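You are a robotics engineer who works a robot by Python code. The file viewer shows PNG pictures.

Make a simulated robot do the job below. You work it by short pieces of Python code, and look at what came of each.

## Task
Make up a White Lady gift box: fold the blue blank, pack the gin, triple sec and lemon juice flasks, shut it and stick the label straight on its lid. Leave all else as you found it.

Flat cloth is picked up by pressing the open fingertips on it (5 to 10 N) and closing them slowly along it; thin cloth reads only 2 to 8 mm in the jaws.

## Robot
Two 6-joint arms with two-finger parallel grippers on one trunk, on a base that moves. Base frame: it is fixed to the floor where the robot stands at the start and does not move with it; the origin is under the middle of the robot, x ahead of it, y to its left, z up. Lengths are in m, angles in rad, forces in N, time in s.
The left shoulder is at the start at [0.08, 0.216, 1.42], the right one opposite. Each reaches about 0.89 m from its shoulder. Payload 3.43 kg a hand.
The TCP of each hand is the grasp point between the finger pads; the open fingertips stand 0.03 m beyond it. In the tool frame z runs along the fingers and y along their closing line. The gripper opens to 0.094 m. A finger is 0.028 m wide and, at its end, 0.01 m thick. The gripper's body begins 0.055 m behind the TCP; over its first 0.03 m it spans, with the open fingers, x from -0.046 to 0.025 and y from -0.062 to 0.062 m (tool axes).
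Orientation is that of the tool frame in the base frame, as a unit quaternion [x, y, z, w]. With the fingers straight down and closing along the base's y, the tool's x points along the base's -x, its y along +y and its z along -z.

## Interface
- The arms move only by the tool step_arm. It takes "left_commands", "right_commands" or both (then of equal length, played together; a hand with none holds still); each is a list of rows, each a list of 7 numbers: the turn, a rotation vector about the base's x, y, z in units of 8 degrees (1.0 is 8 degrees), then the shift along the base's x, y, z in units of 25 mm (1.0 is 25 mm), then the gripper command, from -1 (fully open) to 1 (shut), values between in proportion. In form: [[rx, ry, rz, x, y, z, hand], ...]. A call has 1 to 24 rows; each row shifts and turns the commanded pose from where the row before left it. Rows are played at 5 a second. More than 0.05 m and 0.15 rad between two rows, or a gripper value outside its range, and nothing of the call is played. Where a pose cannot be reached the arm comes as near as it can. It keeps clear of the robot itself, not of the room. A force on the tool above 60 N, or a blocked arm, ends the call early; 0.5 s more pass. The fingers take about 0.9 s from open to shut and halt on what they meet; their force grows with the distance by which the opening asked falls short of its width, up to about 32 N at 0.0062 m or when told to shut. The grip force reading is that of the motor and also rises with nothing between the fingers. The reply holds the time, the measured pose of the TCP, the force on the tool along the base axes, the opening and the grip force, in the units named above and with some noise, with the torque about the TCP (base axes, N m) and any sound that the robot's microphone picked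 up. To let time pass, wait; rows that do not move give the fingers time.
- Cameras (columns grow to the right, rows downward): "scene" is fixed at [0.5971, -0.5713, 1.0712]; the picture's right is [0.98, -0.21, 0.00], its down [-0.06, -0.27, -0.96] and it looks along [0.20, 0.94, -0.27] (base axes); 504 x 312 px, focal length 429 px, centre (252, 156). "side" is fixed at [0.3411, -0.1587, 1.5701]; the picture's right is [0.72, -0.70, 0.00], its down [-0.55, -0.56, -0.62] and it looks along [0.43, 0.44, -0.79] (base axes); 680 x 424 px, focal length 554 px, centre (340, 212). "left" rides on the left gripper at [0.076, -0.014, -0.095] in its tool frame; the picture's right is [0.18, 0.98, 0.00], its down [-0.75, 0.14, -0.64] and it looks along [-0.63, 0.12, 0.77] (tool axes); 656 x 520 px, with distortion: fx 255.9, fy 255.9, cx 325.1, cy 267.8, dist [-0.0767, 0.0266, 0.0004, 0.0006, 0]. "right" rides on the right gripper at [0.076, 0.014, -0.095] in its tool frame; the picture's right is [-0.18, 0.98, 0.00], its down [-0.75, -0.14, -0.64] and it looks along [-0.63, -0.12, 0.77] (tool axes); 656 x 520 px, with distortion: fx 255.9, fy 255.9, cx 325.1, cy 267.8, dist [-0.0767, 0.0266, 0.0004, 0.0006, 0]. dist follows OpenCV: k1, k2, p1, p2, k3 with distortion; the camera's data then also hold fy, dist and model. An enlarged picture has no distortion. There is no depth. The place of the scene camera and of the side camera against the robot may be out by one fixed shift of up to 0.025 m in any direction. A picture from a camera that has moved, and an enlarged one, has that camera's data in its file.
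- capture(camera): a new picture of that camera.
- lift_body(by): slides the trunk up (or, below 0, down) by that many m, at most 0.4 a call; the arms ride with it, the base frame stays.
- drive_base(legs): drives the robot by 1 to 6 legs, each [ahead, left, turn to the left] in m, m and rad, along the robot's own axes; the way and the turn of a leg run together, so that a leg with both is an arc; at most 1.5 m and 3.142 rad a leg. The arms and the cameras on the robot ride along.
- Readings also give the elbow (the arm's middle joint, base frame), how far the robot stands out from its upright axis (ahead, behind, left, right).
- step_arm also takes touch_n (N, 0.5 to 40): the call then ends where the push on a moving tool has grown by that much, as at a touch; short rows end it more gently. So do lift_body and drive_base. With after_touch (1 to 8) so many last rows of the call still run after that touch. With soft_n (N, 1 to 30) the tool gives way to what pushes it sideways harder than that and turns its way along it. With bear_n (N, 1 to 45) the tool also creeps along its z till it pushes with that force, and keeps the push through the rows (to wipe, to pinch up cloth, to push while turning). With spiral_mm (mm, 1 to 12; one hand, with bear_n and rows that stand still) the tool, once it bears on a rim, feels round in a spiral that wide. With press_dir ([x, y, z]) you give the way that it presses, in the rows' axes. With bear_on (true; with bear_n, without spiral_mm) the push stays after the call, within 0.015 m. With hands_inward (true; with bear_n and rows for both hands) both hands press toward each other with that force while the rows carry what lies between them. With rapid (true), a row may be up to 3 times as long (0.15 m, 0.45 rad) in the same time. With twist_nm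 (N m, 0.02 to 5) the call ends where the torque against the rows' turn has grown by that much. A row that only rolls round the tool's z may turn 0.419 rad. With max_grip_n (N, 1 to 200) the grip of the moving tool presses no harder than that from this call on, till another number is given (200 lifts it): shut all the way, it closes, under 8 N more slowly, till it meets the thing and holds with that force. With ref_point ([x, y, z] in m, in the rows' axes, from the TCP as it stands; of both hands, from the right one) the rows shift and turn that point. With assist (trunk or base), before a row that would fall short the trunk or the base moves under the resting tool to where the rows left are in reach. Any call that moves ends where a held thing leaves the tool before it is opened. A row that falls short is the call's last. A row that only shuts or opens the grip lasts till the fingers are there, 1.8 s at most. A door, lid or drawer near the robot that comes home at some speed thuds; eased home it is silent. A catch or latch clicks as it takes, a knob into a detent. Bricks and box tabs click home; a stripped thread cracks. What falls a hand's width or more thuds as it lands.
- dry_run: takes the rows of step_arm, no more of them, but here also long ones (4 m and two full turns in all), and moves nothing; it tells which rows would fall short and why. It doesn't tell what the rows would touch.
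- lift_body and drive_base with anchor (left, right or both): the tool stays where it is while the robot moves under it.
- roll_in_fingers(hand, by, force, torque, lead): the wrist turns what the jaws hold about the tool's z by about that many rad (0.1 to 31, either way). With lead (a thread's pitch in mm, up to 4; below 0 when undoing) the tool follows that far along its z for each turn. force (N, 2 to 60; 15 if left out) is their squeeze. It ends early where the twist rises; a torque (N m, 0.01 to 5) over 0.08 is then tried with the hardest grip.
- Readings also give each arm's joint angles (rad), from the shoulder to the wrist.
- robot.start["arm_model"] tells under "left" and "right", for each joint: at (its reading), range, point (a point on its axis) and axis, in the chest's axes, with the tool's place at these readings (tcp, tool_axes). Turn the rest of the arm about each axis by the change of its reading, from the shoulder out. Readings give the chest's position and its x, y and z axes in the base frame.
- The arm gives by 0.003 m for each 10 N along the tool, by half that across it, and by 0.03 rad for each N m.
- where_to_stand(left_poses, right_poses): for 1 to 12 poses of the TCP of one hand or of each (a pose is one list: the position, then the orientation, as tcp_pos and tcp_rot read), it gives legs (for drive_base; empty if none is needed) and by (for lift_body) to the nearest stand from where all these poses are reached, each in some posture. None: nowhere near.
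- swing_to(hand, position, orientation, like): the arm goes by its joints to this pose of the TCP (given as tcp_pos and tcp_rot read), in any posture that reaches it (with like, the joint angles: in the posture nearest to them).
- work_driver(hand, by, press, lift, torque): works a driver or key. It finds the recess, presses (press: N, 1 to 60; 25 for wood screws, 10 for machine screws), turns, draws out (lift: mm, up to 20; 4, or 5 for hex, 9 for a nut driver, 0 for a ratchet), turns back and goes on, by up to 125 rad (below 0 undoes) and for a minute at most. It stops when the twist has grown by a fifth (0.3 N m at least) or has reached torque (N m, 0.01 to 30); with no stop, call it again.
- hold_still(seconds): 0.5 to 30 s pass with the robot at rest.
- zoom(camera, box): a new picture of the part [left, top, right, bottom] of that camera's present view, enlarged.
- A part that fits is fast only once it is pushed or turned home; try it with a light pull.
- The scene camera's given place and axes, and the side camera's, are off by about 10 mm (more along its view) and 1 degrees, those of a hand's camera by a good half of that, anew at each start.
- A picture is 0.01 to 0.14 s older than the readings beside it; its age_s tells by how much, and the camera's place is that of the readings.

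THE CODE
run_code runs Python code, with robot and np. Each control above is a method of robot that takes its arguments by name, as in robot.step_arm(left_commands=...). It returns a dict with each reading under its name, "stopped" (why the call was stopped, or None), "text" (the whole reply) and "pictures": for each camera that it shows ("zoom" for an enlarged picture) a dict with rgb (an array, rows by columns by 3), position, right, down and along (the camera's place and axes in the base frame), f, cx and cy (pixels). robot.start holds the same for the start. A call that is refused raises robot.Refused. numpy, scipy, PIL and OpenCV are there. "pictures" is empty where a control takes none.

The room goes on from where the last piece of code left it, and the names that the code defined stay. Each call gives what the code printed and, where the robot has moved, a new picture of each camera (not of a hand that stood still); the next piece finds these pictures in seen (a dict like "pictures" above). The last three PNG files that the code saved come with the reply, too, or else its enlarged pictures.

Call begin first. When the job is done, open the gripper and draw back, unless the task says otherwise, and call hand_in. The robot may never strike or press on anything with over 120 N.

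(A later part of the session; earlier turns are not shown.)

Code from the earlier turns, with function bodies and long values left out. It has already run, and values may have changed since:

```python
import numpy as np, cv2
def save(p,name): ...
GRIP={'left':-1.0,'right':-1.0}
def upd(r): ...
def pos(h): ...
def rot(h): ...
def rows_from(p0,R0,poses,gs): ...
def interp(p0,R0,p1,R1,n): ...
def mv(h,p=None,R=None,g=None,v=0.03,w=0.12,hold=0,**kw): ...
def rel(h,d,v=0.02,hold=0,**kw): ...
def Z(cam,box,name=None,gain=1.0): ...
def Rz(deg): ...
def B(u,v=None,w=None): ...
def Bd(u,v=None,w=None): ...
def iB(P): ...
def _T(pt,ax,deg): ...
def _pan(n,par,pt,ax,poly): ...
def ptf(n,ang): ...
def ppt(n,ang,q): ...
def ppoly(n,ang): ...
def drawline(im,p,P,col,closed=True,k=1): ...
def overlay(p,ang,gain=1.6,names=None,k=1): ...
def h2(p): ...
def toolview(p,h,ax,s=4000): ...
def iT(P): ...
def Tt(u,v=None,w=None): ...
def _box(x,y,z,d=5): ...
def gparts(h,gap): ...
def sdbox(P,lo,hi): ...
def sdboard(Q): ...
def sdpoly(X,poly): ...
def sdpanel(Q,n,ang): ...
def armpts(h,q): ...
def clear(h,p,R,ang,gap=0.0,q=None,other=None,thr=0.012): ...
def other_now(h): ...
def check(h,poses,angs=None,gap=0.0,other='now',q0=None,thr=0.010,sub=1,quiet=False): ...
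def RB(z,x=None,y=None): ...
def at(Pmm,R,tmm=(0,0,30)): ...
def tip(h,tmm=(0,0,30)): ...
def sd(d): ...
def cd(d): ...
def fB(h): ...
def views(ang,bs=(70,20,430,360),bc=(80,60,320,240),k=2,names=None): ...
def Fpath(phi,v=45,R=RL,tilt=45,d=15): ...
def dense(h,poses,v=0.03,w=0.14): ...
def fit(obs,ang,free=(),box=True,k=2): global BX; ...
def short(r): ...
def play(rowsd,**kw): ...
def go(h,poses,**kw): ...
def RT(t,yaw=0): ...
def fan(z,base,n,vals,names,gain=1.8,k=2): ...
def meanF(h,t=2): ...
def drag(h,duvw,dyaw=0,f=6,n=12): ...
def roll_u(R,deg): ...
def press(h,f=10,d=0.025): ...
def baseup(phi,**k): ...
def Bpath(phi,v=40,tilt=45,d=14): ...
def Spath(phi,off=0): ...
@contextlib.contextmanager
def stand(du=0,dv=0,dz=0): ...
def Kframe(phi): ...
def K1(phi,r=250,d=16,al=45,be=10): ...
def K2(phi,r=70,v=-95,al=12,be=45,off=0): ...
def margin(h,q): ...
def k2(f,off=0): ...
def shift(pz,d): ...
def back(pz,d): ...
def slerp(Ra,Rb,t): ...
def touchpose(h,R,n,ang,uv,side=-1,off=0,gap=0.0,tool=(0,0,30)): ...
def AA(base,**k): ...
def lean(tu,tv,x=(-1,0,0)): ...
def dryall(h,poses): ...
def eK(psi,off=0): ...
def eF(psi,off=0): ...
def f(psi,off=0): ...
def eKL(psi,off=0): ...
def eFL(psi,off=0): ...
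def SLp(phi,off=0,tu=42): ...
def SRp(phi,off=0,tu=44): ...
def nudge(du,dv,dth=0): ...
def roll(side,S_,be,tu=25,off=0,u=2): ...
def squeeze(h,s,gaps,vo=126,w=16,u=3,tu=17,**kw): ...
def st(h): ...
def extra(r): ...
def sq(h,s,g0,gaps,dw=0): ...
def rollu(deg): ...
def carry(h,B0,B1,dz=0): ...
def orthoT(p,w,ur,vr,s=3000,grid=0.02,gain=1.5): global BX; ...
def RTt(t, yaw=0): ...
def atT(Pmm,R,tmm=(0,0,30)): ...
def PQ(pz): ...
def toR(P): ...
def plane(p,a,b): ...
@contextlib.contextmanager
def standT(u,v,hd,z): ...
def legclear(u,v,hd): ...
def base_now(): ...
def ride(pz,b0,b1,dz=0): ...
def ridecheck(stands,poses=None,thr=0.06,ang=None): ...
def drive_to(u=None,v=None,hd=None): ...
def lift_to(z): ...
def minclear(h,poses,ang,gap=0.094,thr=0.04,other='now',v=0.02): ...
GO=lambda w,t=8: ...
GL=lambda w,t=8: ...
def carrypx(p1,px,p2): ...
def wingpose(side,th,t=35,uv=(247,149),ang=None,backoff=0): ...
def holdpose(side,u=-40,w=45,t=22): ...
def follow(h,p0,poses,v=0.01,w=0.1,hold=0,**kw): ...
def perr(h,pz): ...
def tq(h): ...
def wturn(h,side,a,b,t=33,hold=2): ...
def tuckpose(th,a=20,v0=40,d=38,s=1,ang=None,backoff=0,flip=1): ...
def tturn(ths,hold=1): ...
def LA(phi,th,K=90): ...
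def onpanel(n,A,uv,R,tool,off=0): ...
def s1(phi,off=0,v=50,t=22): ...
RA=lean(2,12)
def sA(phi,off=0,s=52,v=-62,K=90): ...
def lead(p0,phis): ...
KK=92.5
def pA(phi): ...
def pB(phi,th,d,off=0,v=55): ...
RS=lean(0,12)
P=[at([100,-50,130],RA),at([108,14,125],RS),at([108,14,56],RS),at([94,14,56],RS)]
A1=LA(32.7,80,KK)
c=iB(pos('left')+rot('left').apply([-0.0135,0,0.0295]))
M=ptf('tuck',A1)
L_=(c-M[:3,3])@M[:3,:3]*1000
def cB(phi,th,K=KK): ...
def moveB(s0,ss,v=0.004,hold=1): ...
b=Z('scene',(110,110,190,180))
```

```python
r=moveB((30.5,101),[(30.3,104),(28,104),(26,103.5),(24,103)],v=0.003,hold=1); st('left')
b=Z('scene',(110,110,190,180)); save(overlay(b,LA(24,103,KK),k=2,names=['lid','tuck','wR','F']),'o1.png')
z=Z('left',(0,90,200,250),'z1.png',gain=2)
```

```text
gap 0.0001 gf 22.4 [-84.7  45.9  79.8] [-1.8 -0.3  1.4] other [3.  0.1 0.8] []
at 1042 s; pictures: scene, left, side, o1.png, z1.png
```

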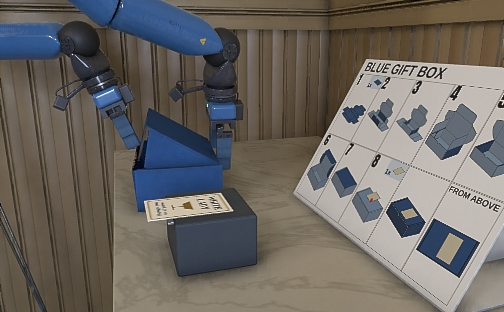

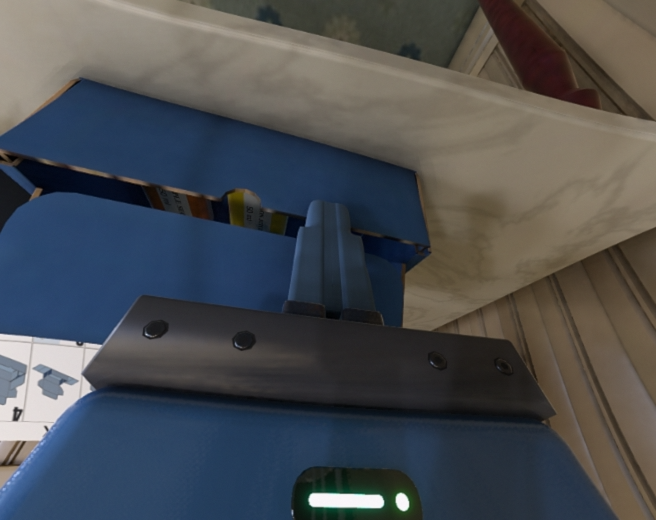

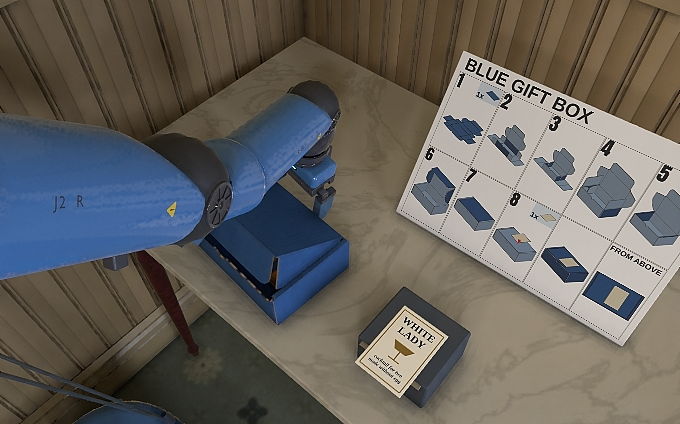

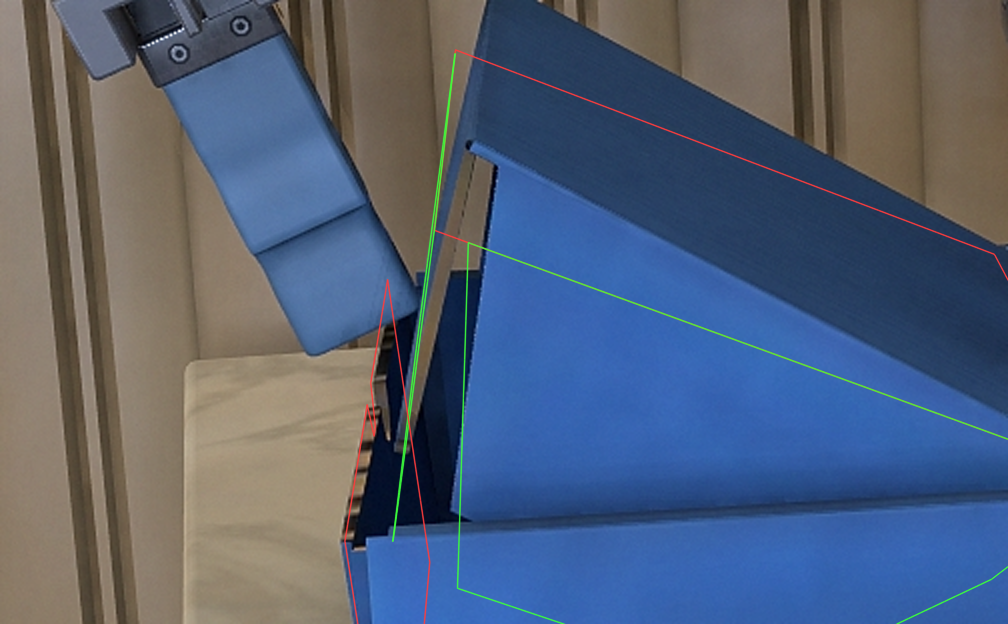

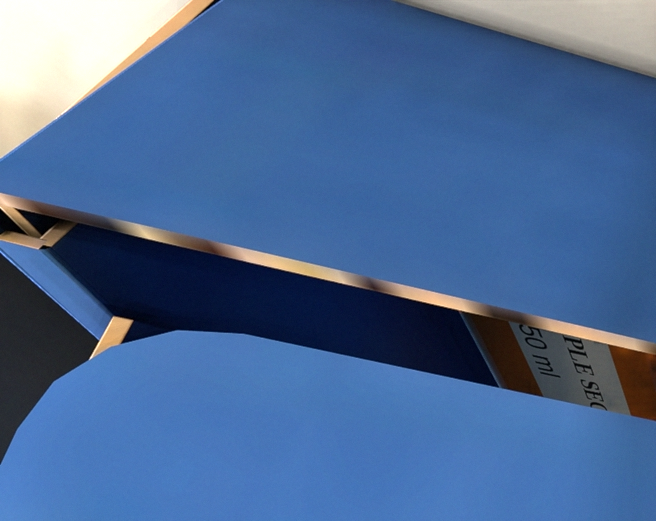

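```python
L_=np.array([302+70,46,-1.0])
r=moveB((31.5,107),[(32.5,100),(33.5,92)],v=0.004,hold=0); st('left')
b=Z('scene',(100,95,240,225)); save(overlay(b,LA(33.5,92,KK),k=2,names=['K','lid','tuck','wR','F']),'o1.png')
RA=lean(2,10)
def sA(phi,off=0,s=38,v=30,K=KK): 
    A=LA(phi,70,K); return onpanel('lid',A,(154.5+s,v),RA,(13.5,0,29.5),off),A
P=[at([100,14,60],RS),at([100,20,118],RS),sA(33.5,14)[0],sA(33.5,3)[0]]
o=minclear('right',P,LA(33.5,92,KK),gap=0.0,thr=0.03); ok=dryall('right',dense('right',P))
```

```text
gap 0.0001 gf 22.2 [-98.9  47.   93.1] [1.2 0.2 0.2] other [1.1 0.2 0.1] []
maxerr 0.0000 {'fing:K': (9, 0), 'fing:lid': (1, 6)}
every row is in reach
at 1044 s; pictures: scene, left, side, o1.png
```

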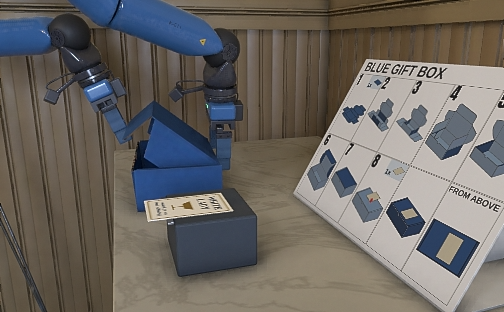

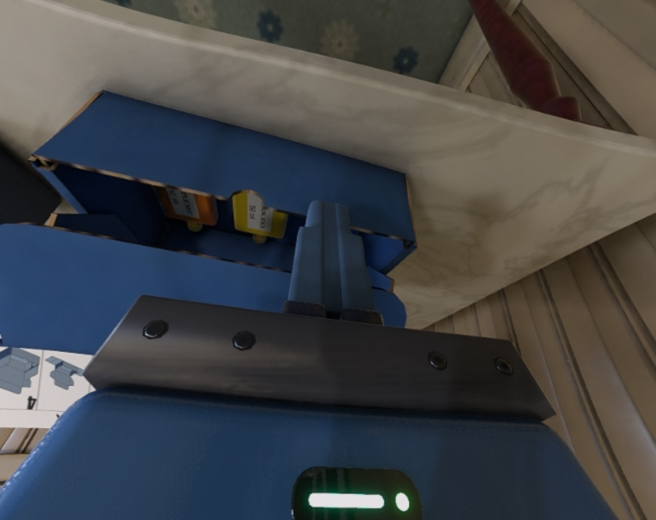

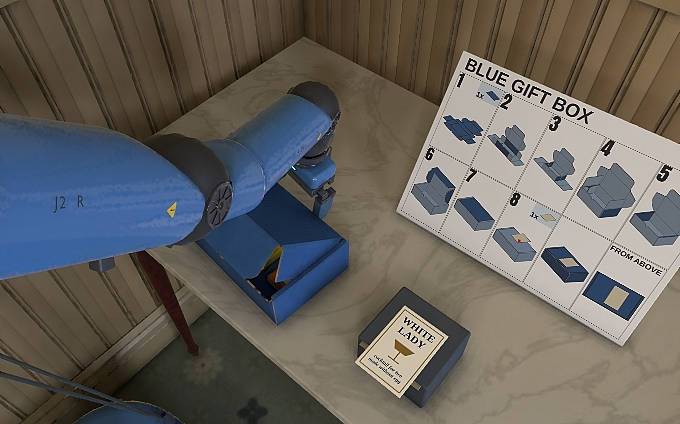

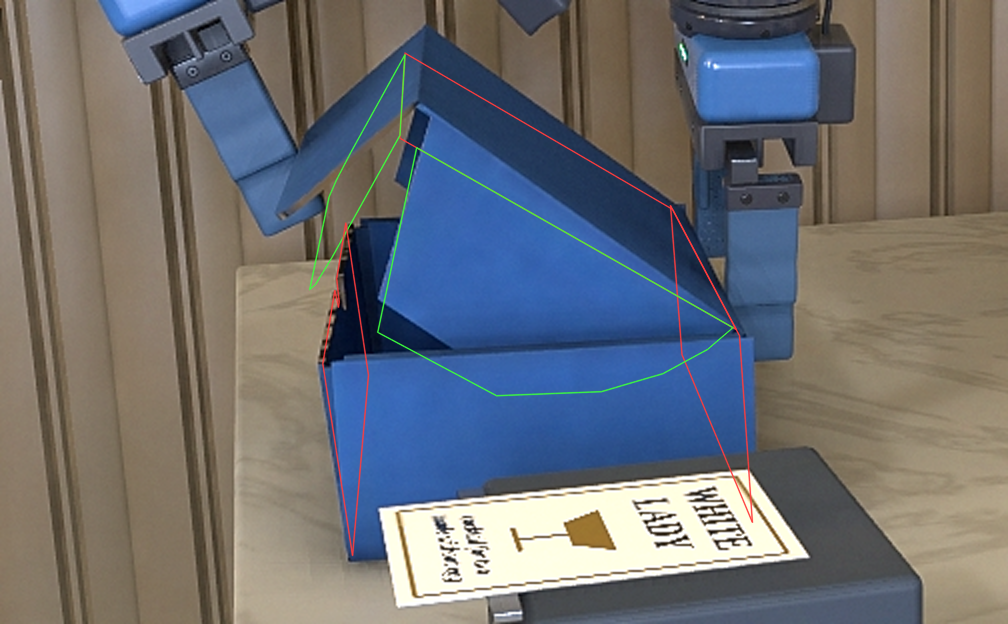

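```python
A2=LA(41,78,KK)
P=[at([100,14,60],RS),at([100,20,122],RS)]
go('right',P,v=0.012); GRIP['right']=1
go('right',[sA(41,16)[0]],v=0.008,hold=4); st('right')
b=Z('scene',(100,85,240,215)); save(overlay(b,A2,k=2,names=['K','lid','tuck','wR','F']),'o1.png')
```

```text
gap 0.0001 gf 25.5 [ 72.1  28.4 117.1] [0.2 0.4 0.4] other [-0.4  0.7  0.6] []
at 1048 s; pictures: scene, right, side, o1.png
```

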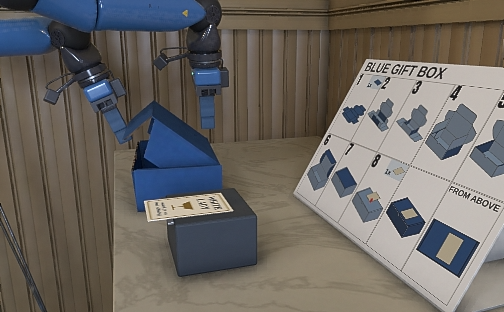

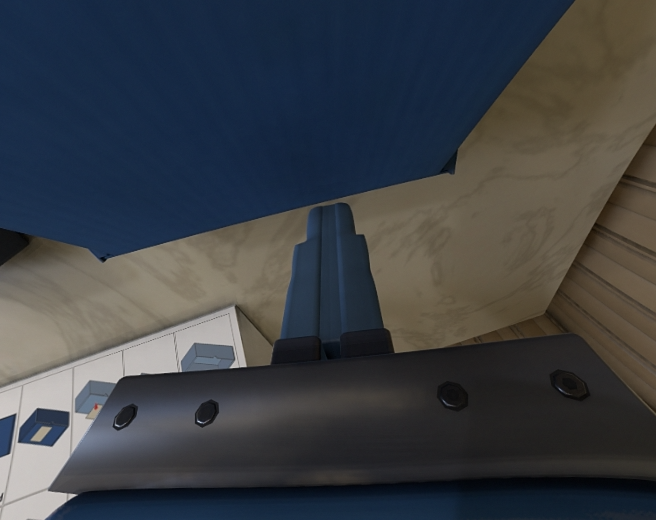

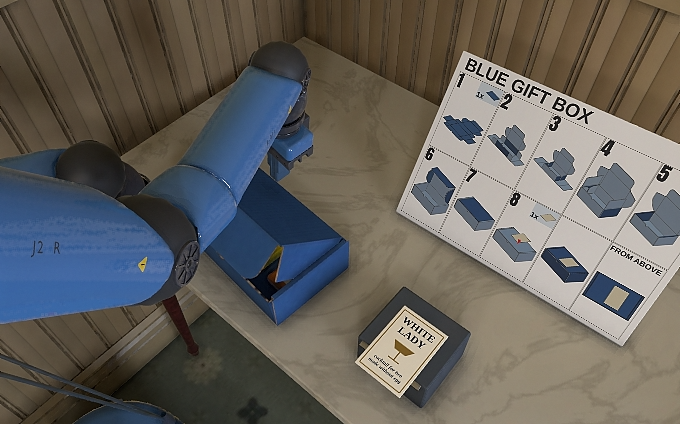

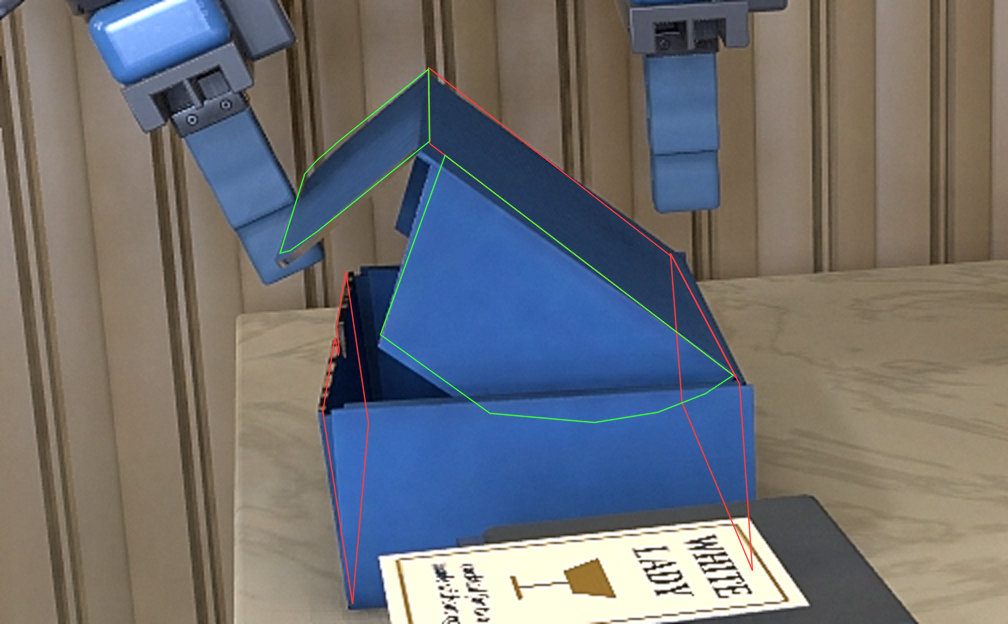

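```python
tg=sA(39,4)[0]; mv('right',*tg,v=0.004,hold=2); print(perr('right',tg))
tg=sA(39,-2.5)[0]; mv('right',*tg,v=0.002,hold=3); print(perr('right',tg)); st('right')
rel('left',Bd([-0.028,0,0.012]),v=0.005,hold=1); st('right')
b=Z('scene',(100,85,240,215)); save(overlay(b,LA(39,72,KK),k=2,names=['K','lid','tuck','wR','F']),'o1.png')
```

```text
(array([0.4, 0.5, 0.3]), array([-0.1, -0.3, -0. ]))
(array([-0.6,  0.4,  2. ]), array([-0. , -0.1, -0. ]))
gap 0.0001 gf 24.9 [ 57.3  30.4 103.7] [ 2.7 -1.5  4.1] other [-2.5 -0.1 -1.1] []
gap 0.0001 gf 25.0 [ 56.7  29.8 102.8] [ 1.9 -0.6  1.3] other [0.3 0.6 0.2] []
at 1052 s; pictures: scene, right, left, side, o1.png
```

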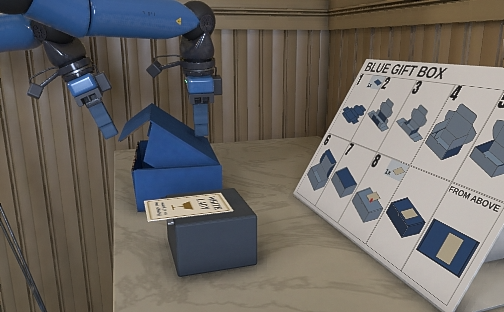

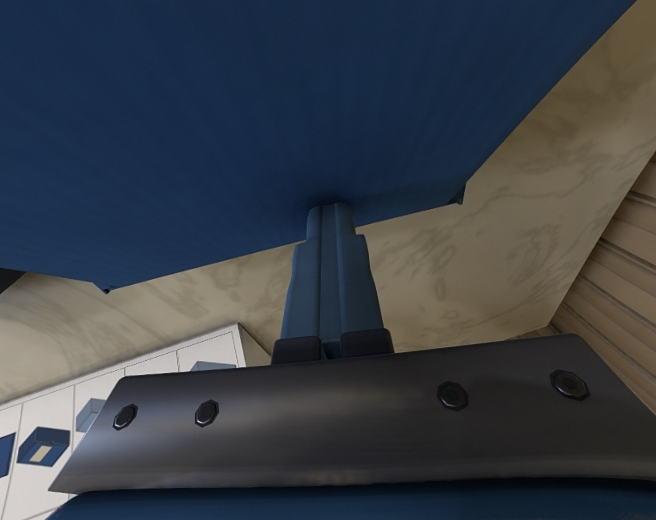

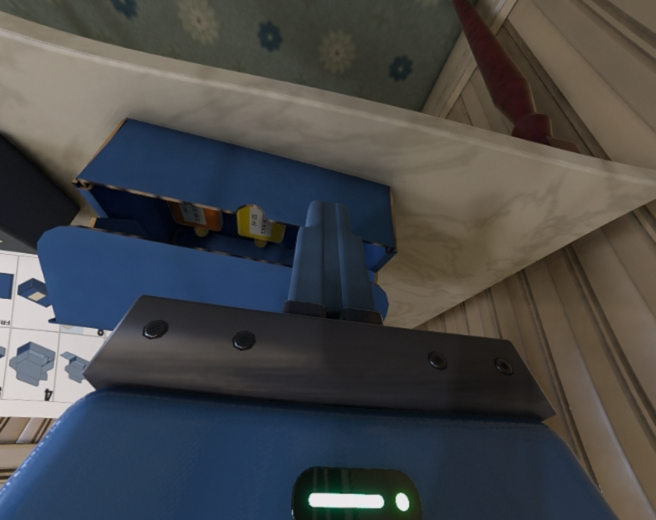

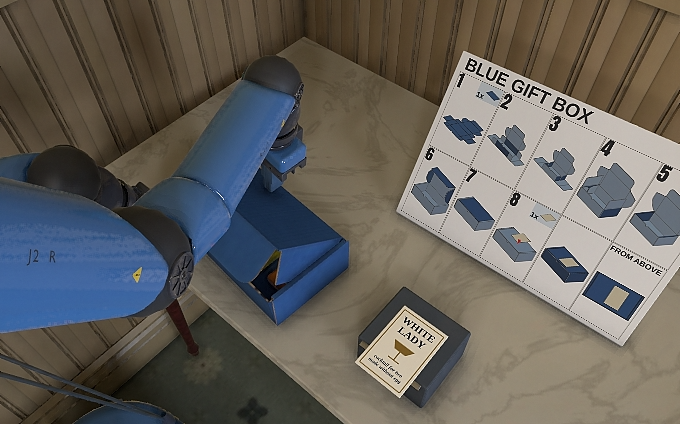

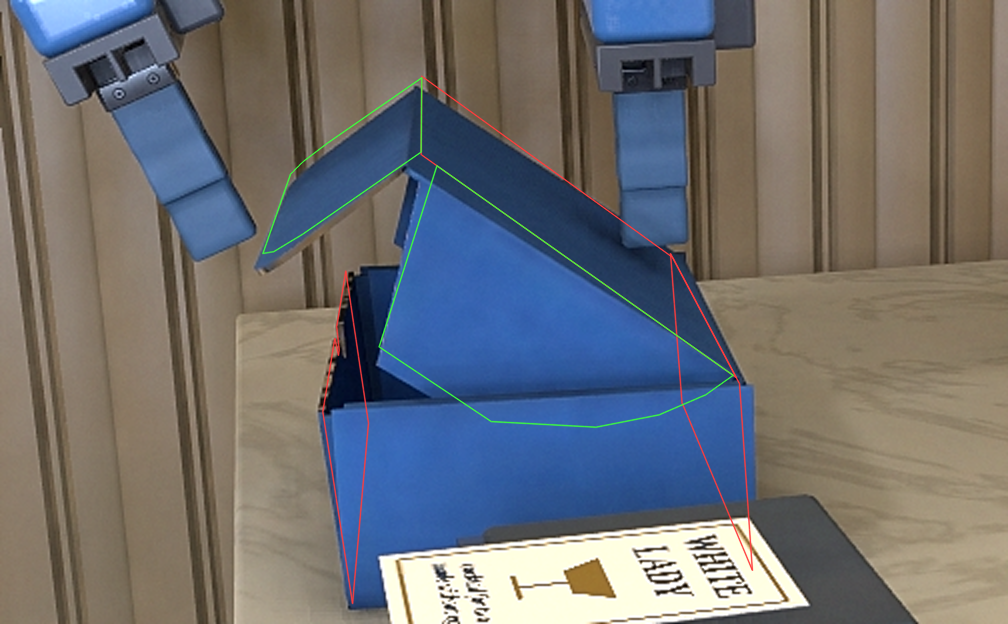

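```python
nudge(-0.8,0,-0.4)
def pB(phi,th,d,off=0,v=32): return onpanel('tuck',LA(phi,th,KK),(302+d,v),RT(22),(-13.5,0,29.5),off-2.2)
seqB=[(36.3,70.5,64),(36.3,80,58),(36.3,90,53),(36.3,97,50),(36.3,103,48)]
P=[pB(36.3,70.5,64,16),pB(36.3,70.5,64,5)]
check('left',[pB(*s) for s in seqB],[LA(s[0],s[1],KK) for s in seqB],thr=0.03)
ok=dryall('left',dense('left',P+[pB(*s) for s in seqB])); assert ok
go('left',[shift((pos('left'),rot('left')),(-6,0,15))]+P,v=0.012,hold=2); print(perr('left',P[-1]))
r=follow('left',P[-1],[pB(*s) for s in seqB[:3]],v=0.005,hold=0); st('left')
b=Z('scene',(100,95,240,225)); save(overlay(b,LA(36.3,90,KK),k=2,names=['K','lid','tuck','wR','F']),'o1.png')
```

```text
0 B [-122.   32.  152.] err 0.000 [-0.67 -0.22  1.93 -0.21 -1.38  0.58] {'fing:tuck': -1}
1 B [-111.   32.  148.] err 0.000 [-0.65 -0.2   1.89 -0.2  -1.37  0.56] {'fing:tuck': -1}
2 B [-101.   32.  145.] err 0.000 [-0.63 -0.17  1.86 -0.2  -1.36  0.54] {'fing:tuck': -1, 'body:ohand': 21}
3 B [-94.  32. 144.] err 0.000 [-0.62 -0.15  1.84 -0.19 -1.36  0.53] {'fing:tuck': -1, 'body:ohand': 14, 'arm:oarm': 29}
4 B [-89.  32. 143.] err 0.000 [-0.61 -0.14  1.83 -0.19 -1.35  0.52] {'fing:tuck': -1, 'body:ohand': 9, 'arm:oarm': 26}
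every row is in reach
(array([-0.9,  0.6,  0.3]), array([ 0. , -0.1, -0. ]))
gap 0.0001 gf 21.8 [-90.8  30.3 115.8] [-1.8  0.2  0.3] other [ 2.1 -0.   1.7] []
at 1056 s; pictures: scene, left, side, o1.png
```

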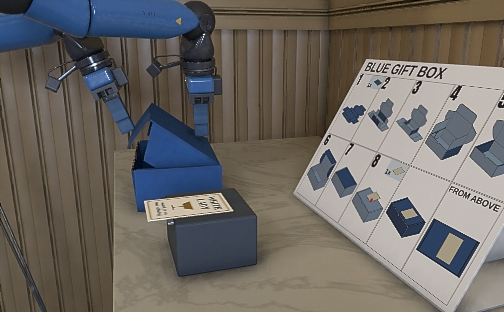

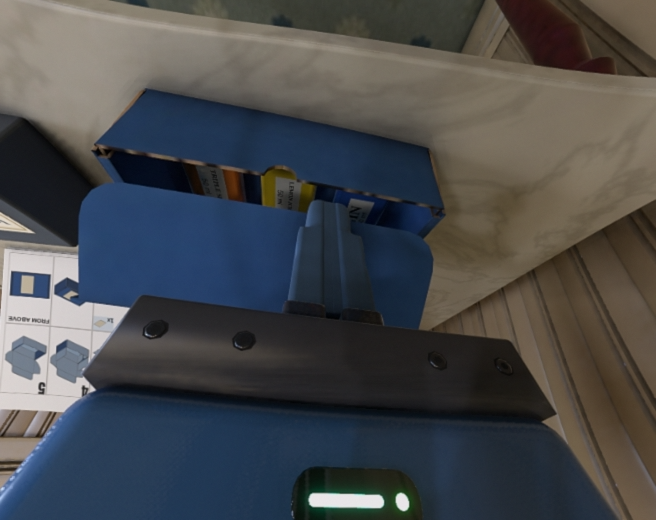

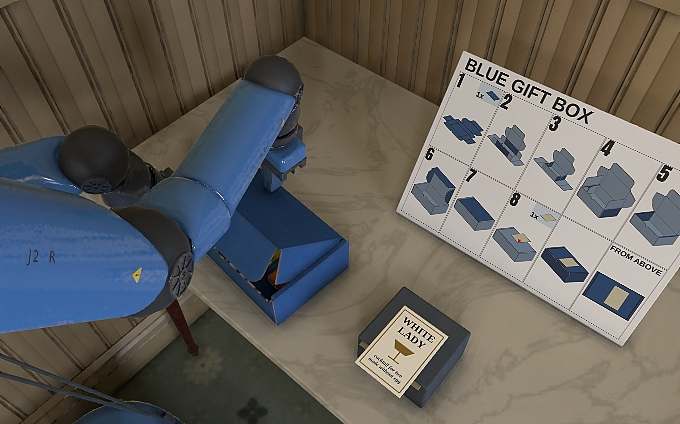

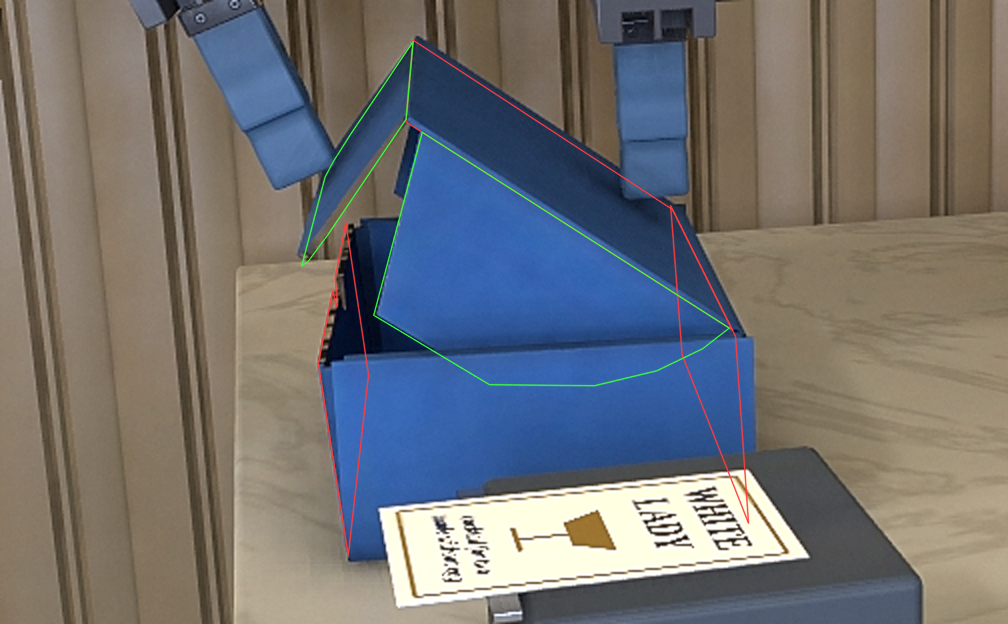

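```python
def follow2(Lp,Rp,n=1,hold=0):
    def sub(P):
        ps=[]
        for a,b in zip(P[:-1],P[1:]): ps+=interp(a[0],a[1],b[0],b[1],n)
        return ps+[P[-1]]*hold
    l,r_=sub(Lp),sub(Rp)
    return play({'left':rows_from(*Lp[0],l,[GRIP['left']]*len(l)),'right':rows_from(*Rp[0],r_,[GRIP['right']]*len(r_))})
pA=lambda phi,ex=0: sA(phi,-ex)[0]
r=follow2([pB(36.3,90,53),pB(35,97,50),pB(33,102,48),pB(31,104,46)],[pA(36.3),pA(35,0.4),pA(33,0.8),pA(31,1.2)],n=2,hold=1); st('left')
b=Z('scene',(110,110,190,180)); save(overlay(b,LA(31,103,KK),k=2,names=['lid','tuck','wR','F']),'o1.png')
```

```text
gap 0.0001 gf 21.6 [-79.9  31.4 104.8] [-1.9  0.4  1. ] other [ 2.7 -1.8  1.8] []
at 1057 s; pictures: scene, right, left, side, o1.png
```

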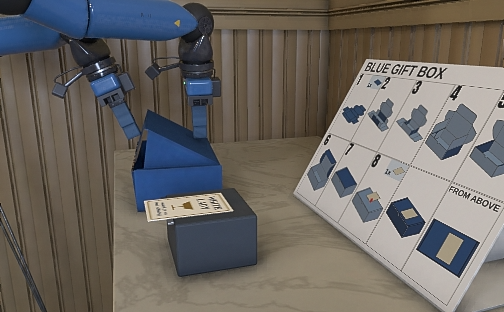

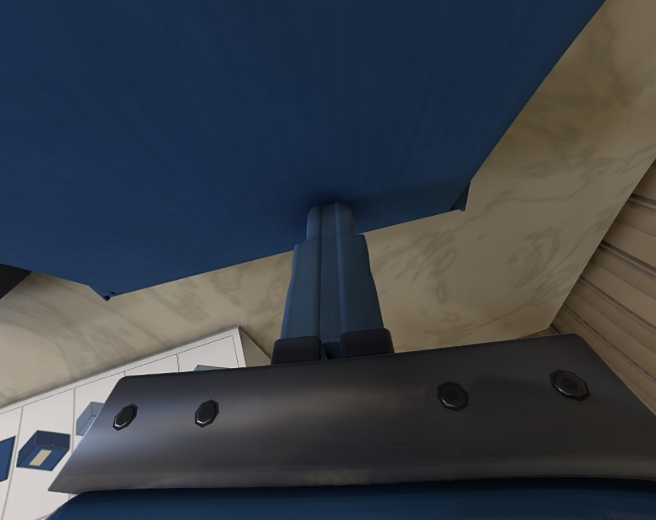

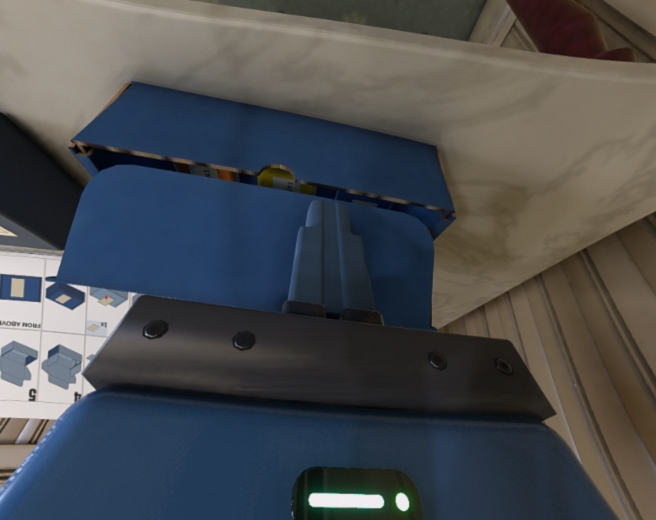

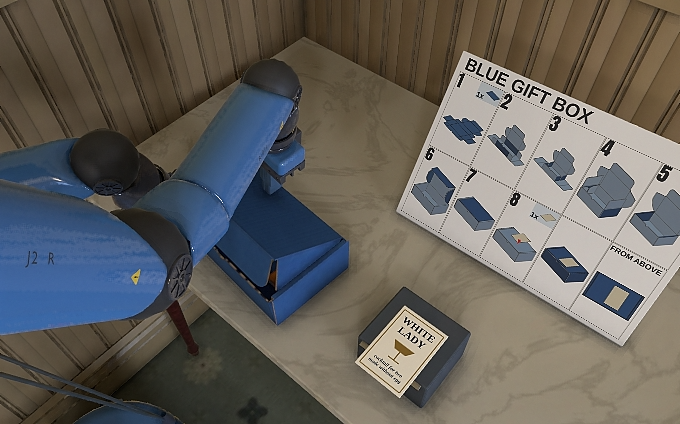

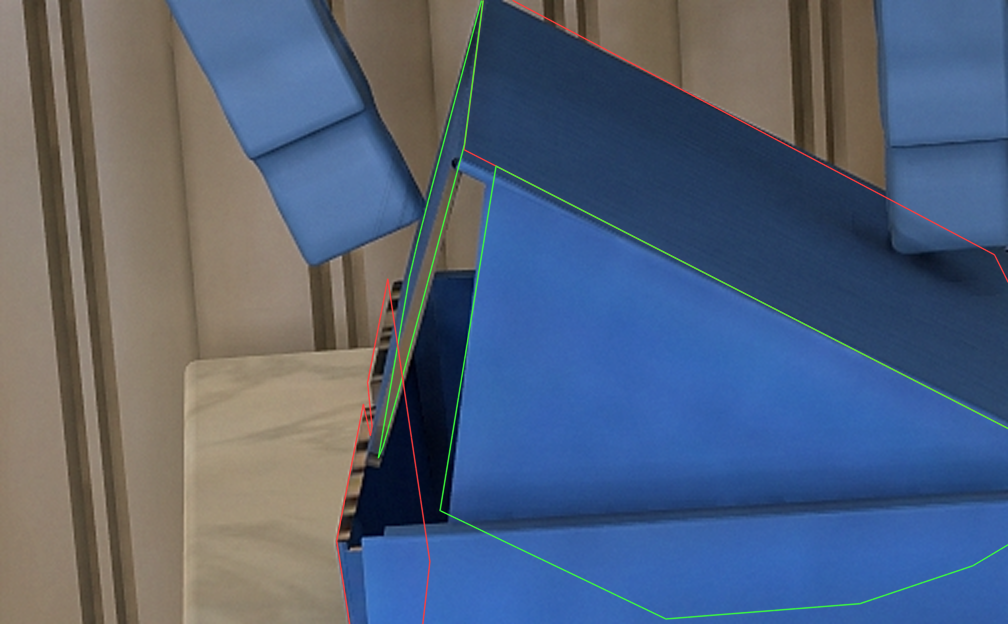

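```python
r=follow2([pB(31,104,46),pB(27,104,42),pB(23,103,36),pB(20,101,30)],[pA(31,1.2),pA(27,1.8),pA(23,2.0),pA(20,2.0)],n=2,hold=1); st('left')
b=Z('scene',(110,115,190,185)); save(overlay(b,LA(20,101,KK),k=2,names=['lid','tuck','wR','F']),'o1.png')
```

```text
gap 0.0001 gf 22.1 [-82.3  29.7  93.6] [-1.   0.1  0.8] other [ 3.5 -1.   6.6] []
at 1059 s; pictures: scene, right, left, side, o1.png
```

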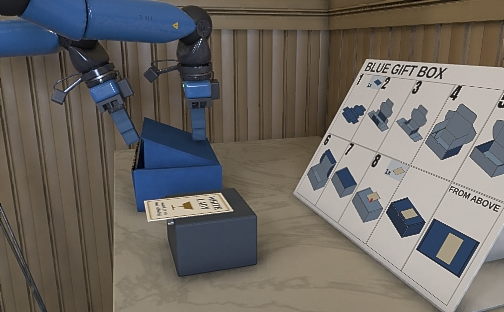

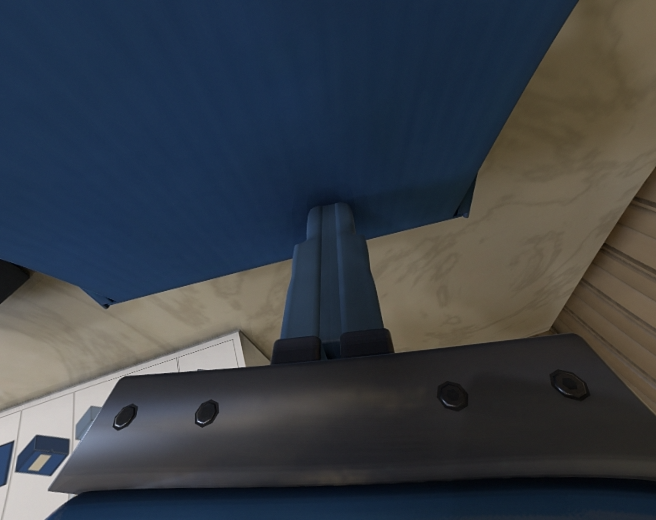

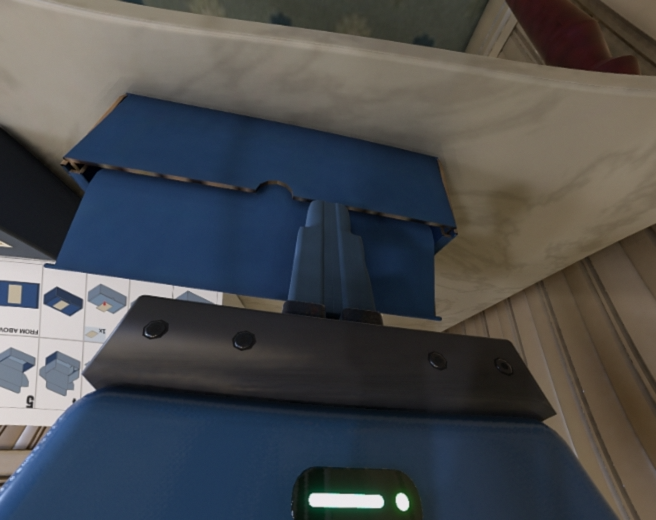

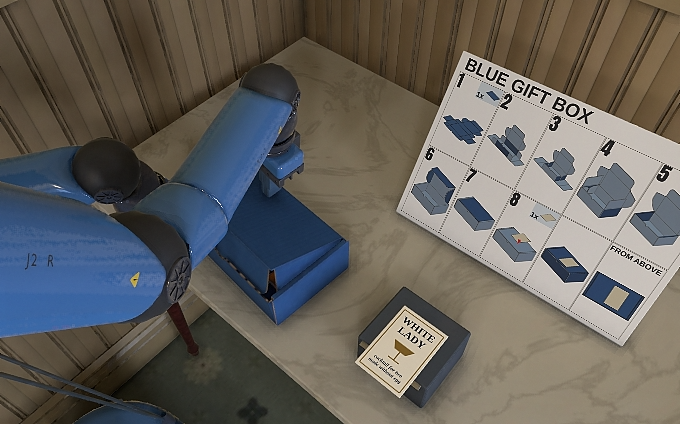

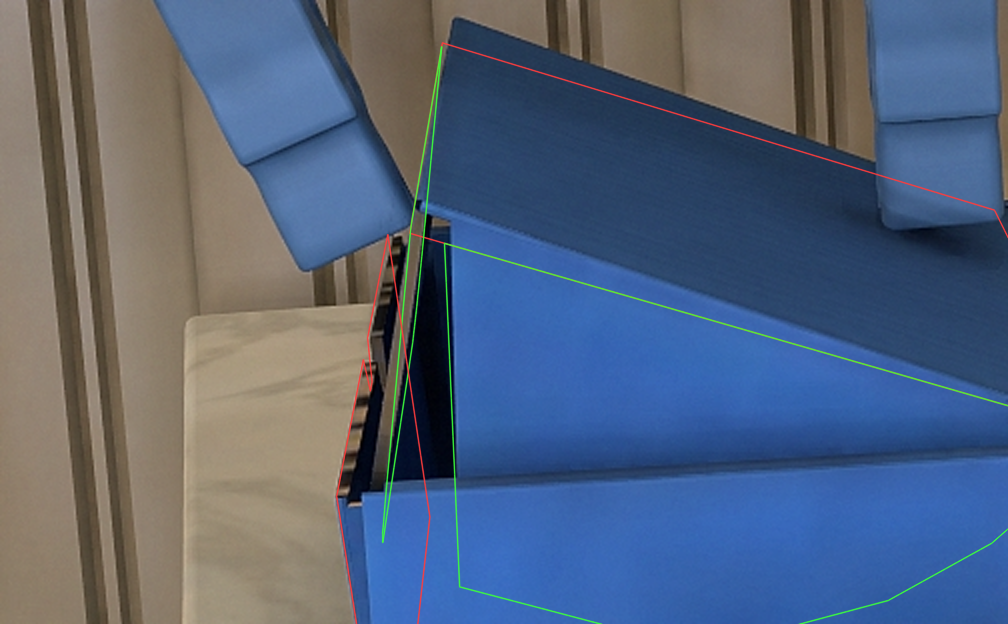

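```python
pb=pB(20,101,30)
r=follow2([pb,shift(pb,(-8,0,1)),shift(pb,(-18,0,6)),shift(pb,(-28,0,18)),shift(pb,(-32,0,30))],[pA(20,2.0),pA(15,2.3),pA(10,2.5),pA(5,2.5),pA(1,2.5)],n=2,hold=1); st('right')
b=Z('scene',(110,115,240,215)); save(overlay(b,LA(1,88,KK),k=2,names=['lid','F']),'o1.png')
```

```text
gap 0.0001 gf 25.0 [49.2 30.5 80. ] [ 2.2 -0.9  4.6] other [ 0.4  0.6 -0.1] []
at 1061 s; pictures: scene, right, left, side, o1.png
```

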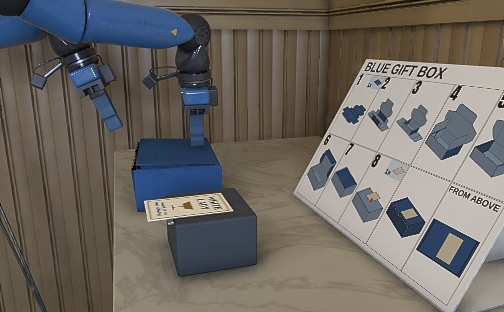

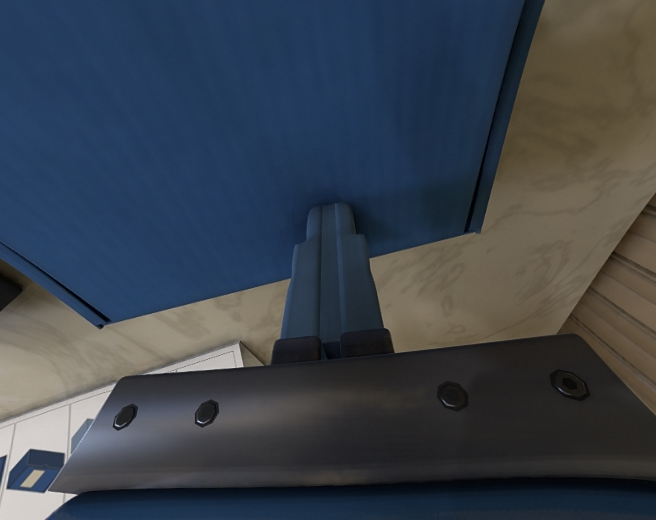

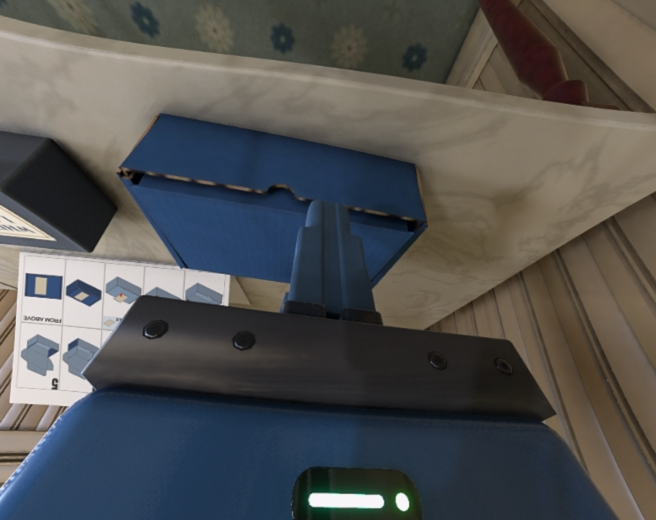

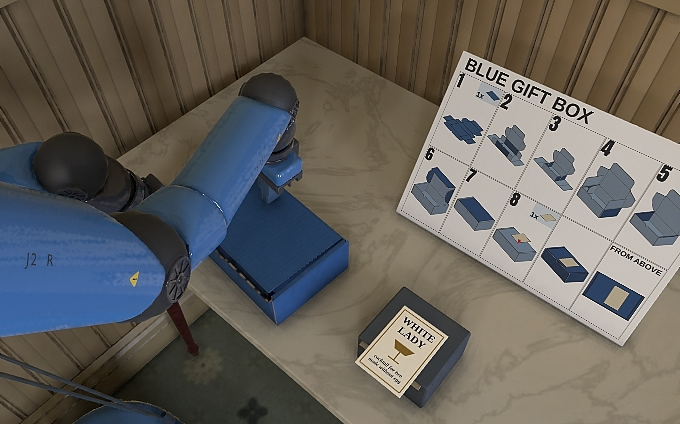

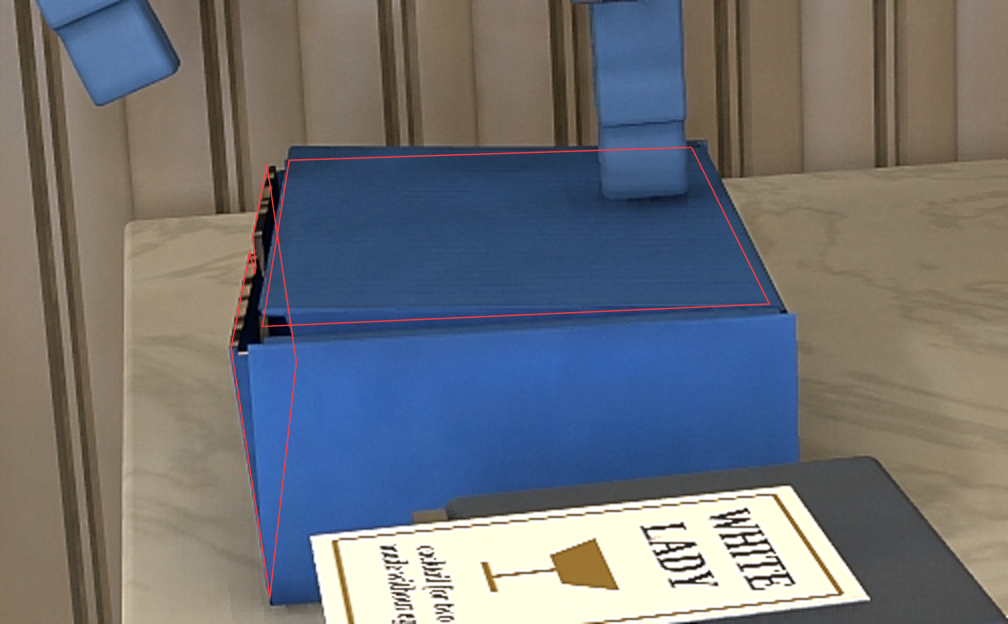

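```python
A0=LA(0,86,91)
P=[at([-80,85,125],RT(20)),at([-48,80,100],RT(18))]
o=minclear('left',P,A0,gap=0.0,thr=0.03); ok=dryall('left',dense('left',P)); assert ok
go('left',P,v=0.015,hold=1)
r=rel('left',[0,0,-0.026],v=0.0015,touch_n=7); st('left')
rel('right',[0,0,0.03],v=0.006); st('left')
b=Z('scene',(110,115,240,215)); save(overlay(b,A0,k=2,names=['lid','F']),'o1.png')
```

```text
maxerr 0.0000 {'body:ohand': (-8, 6), 'fing:ohand': (19, 6), 'fing:F': (28, 6), 'fing:lid': (15, 6), 'fing:tuck': (21, 6), 'wrist:ohand': (16, 6), 'fing:wL': (27, 6), 'fing:TL': (29, 6), 'fing:IL': (28, 6)}
every row is in reach
STOP: stopped in row 18 (left hand): the force on the tool changed by as much as was asked; the commanded pose now lies on the row's line, as far along as t
gap 0.0001 gf 22.1 [-47.7  79.3  76.9] [0.6 0.3 1.4] other [-0.6  0.4  0.4] ["stopped in row 18 (left hand): the force on the tool changed by as much as was asked; the commanded pose now lies on the row's line, as far along as the tool got"]
gap 0.0001 gf 21.7 [-47.7  79.3  76.9] [-0.4  0.5  1. ] other [ 0.6  0.6 -0.2] []
at 1069 s; pictures: scene, right, left, side, o1.png
```

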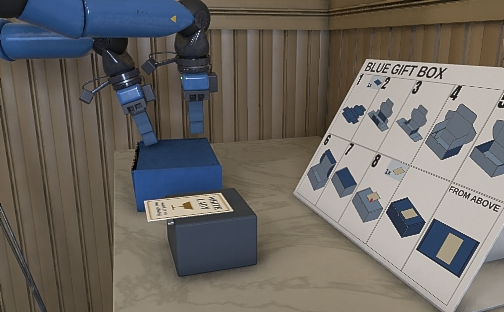

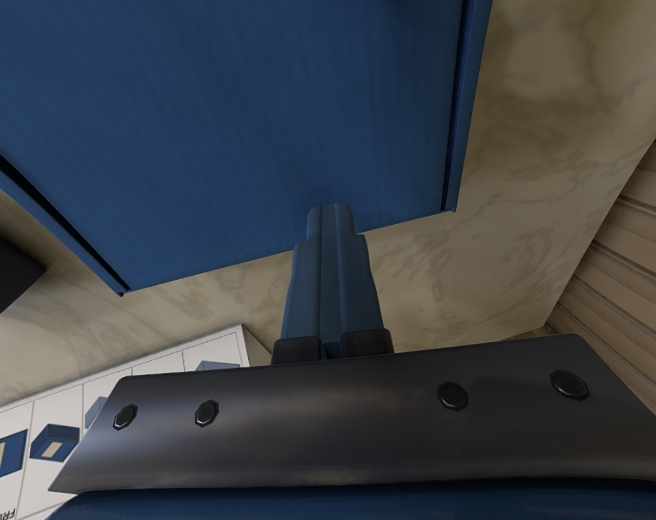

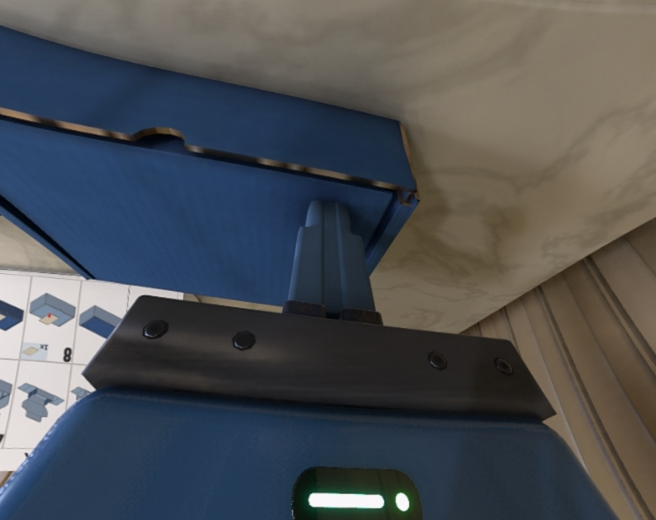

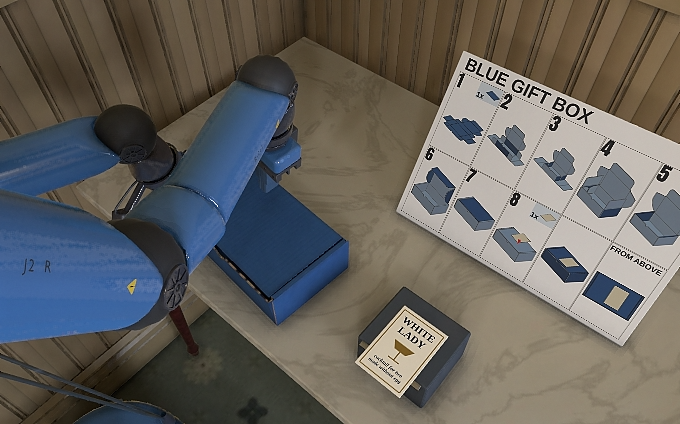

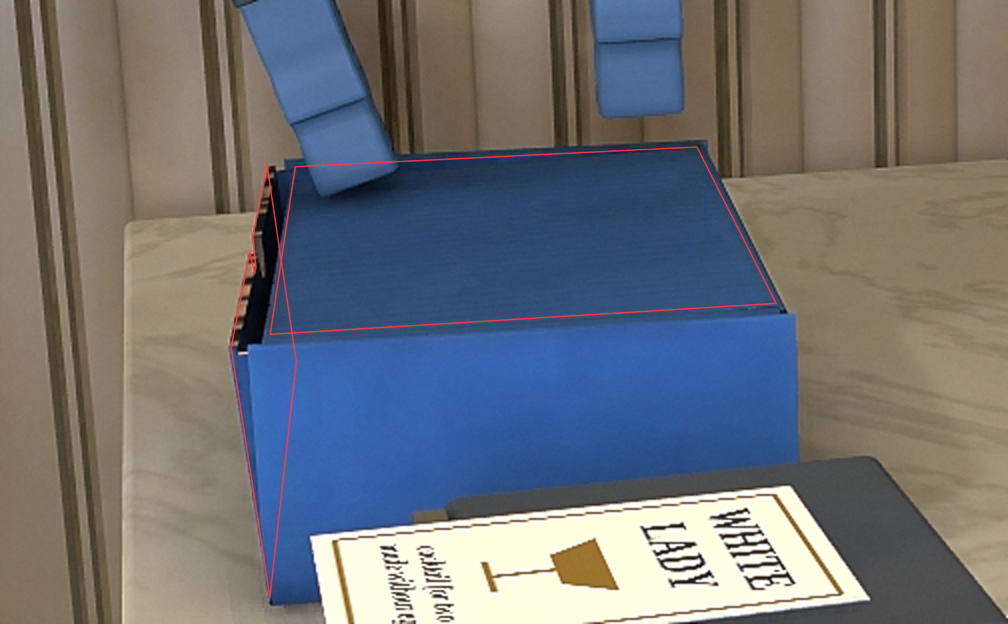

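```python
P=[at([60,-60,135],RA),at([-20,-230,170],RT(22))]
o=minclear('right',P,A0,gap=0.0,thr=0.03); ok=dryall('right',dense('right',P)); assert ok
go('right',P,v=0.025)
rel('left',[0,0,-0.002],v=0.001,hold=1); st('left')
upd(robot.hold_still(seconds=22)); st('left')
rel('left',[0,0,0.012],v=0.002,hold=1); st('left')
b=Z('scene',(110,115,240,215)); save(overlay(b,A0,k=2,names=['lid','F']),'o0.png')
rel('left',[0,0,0.025],v=0.005,hold=1); upd(robot.hold_still(seconds=8)); st('left')
b=Z('scene',(110,115,240,215)); save(overlay(b,A0,k=2,names=['lid','F']),'o1.png')
```

```text
maxerr 0.0000 {'cam:ohand': (10, 0)}
every row is in reach
gap 0.0001 gf 22.7 [-47.7  79.4  76.9] [-0.7 -0.2  5.3] other [-0.3  0.2 -0.1] []
gap 0.0001 gf 21.6 [-47.6  79.3  76.8] [ 0.8 -0.3  4. ] other [-0.3 -0.1  0.7] []
gap 0.0001 gf 21.8 [-47.1  77.7  87.5] [ 0.2  0.4 -1.1] other [0.9 0.4 0. ] []
gap 0.0001 gf 21.9 [-48.4  78.2 112.1] [-0.3 -0.2  0.3] other [ 0.6 -0.   0.4] []
at 1106 s; pictures: scene, right, left, side, o0.png, o1.png
```

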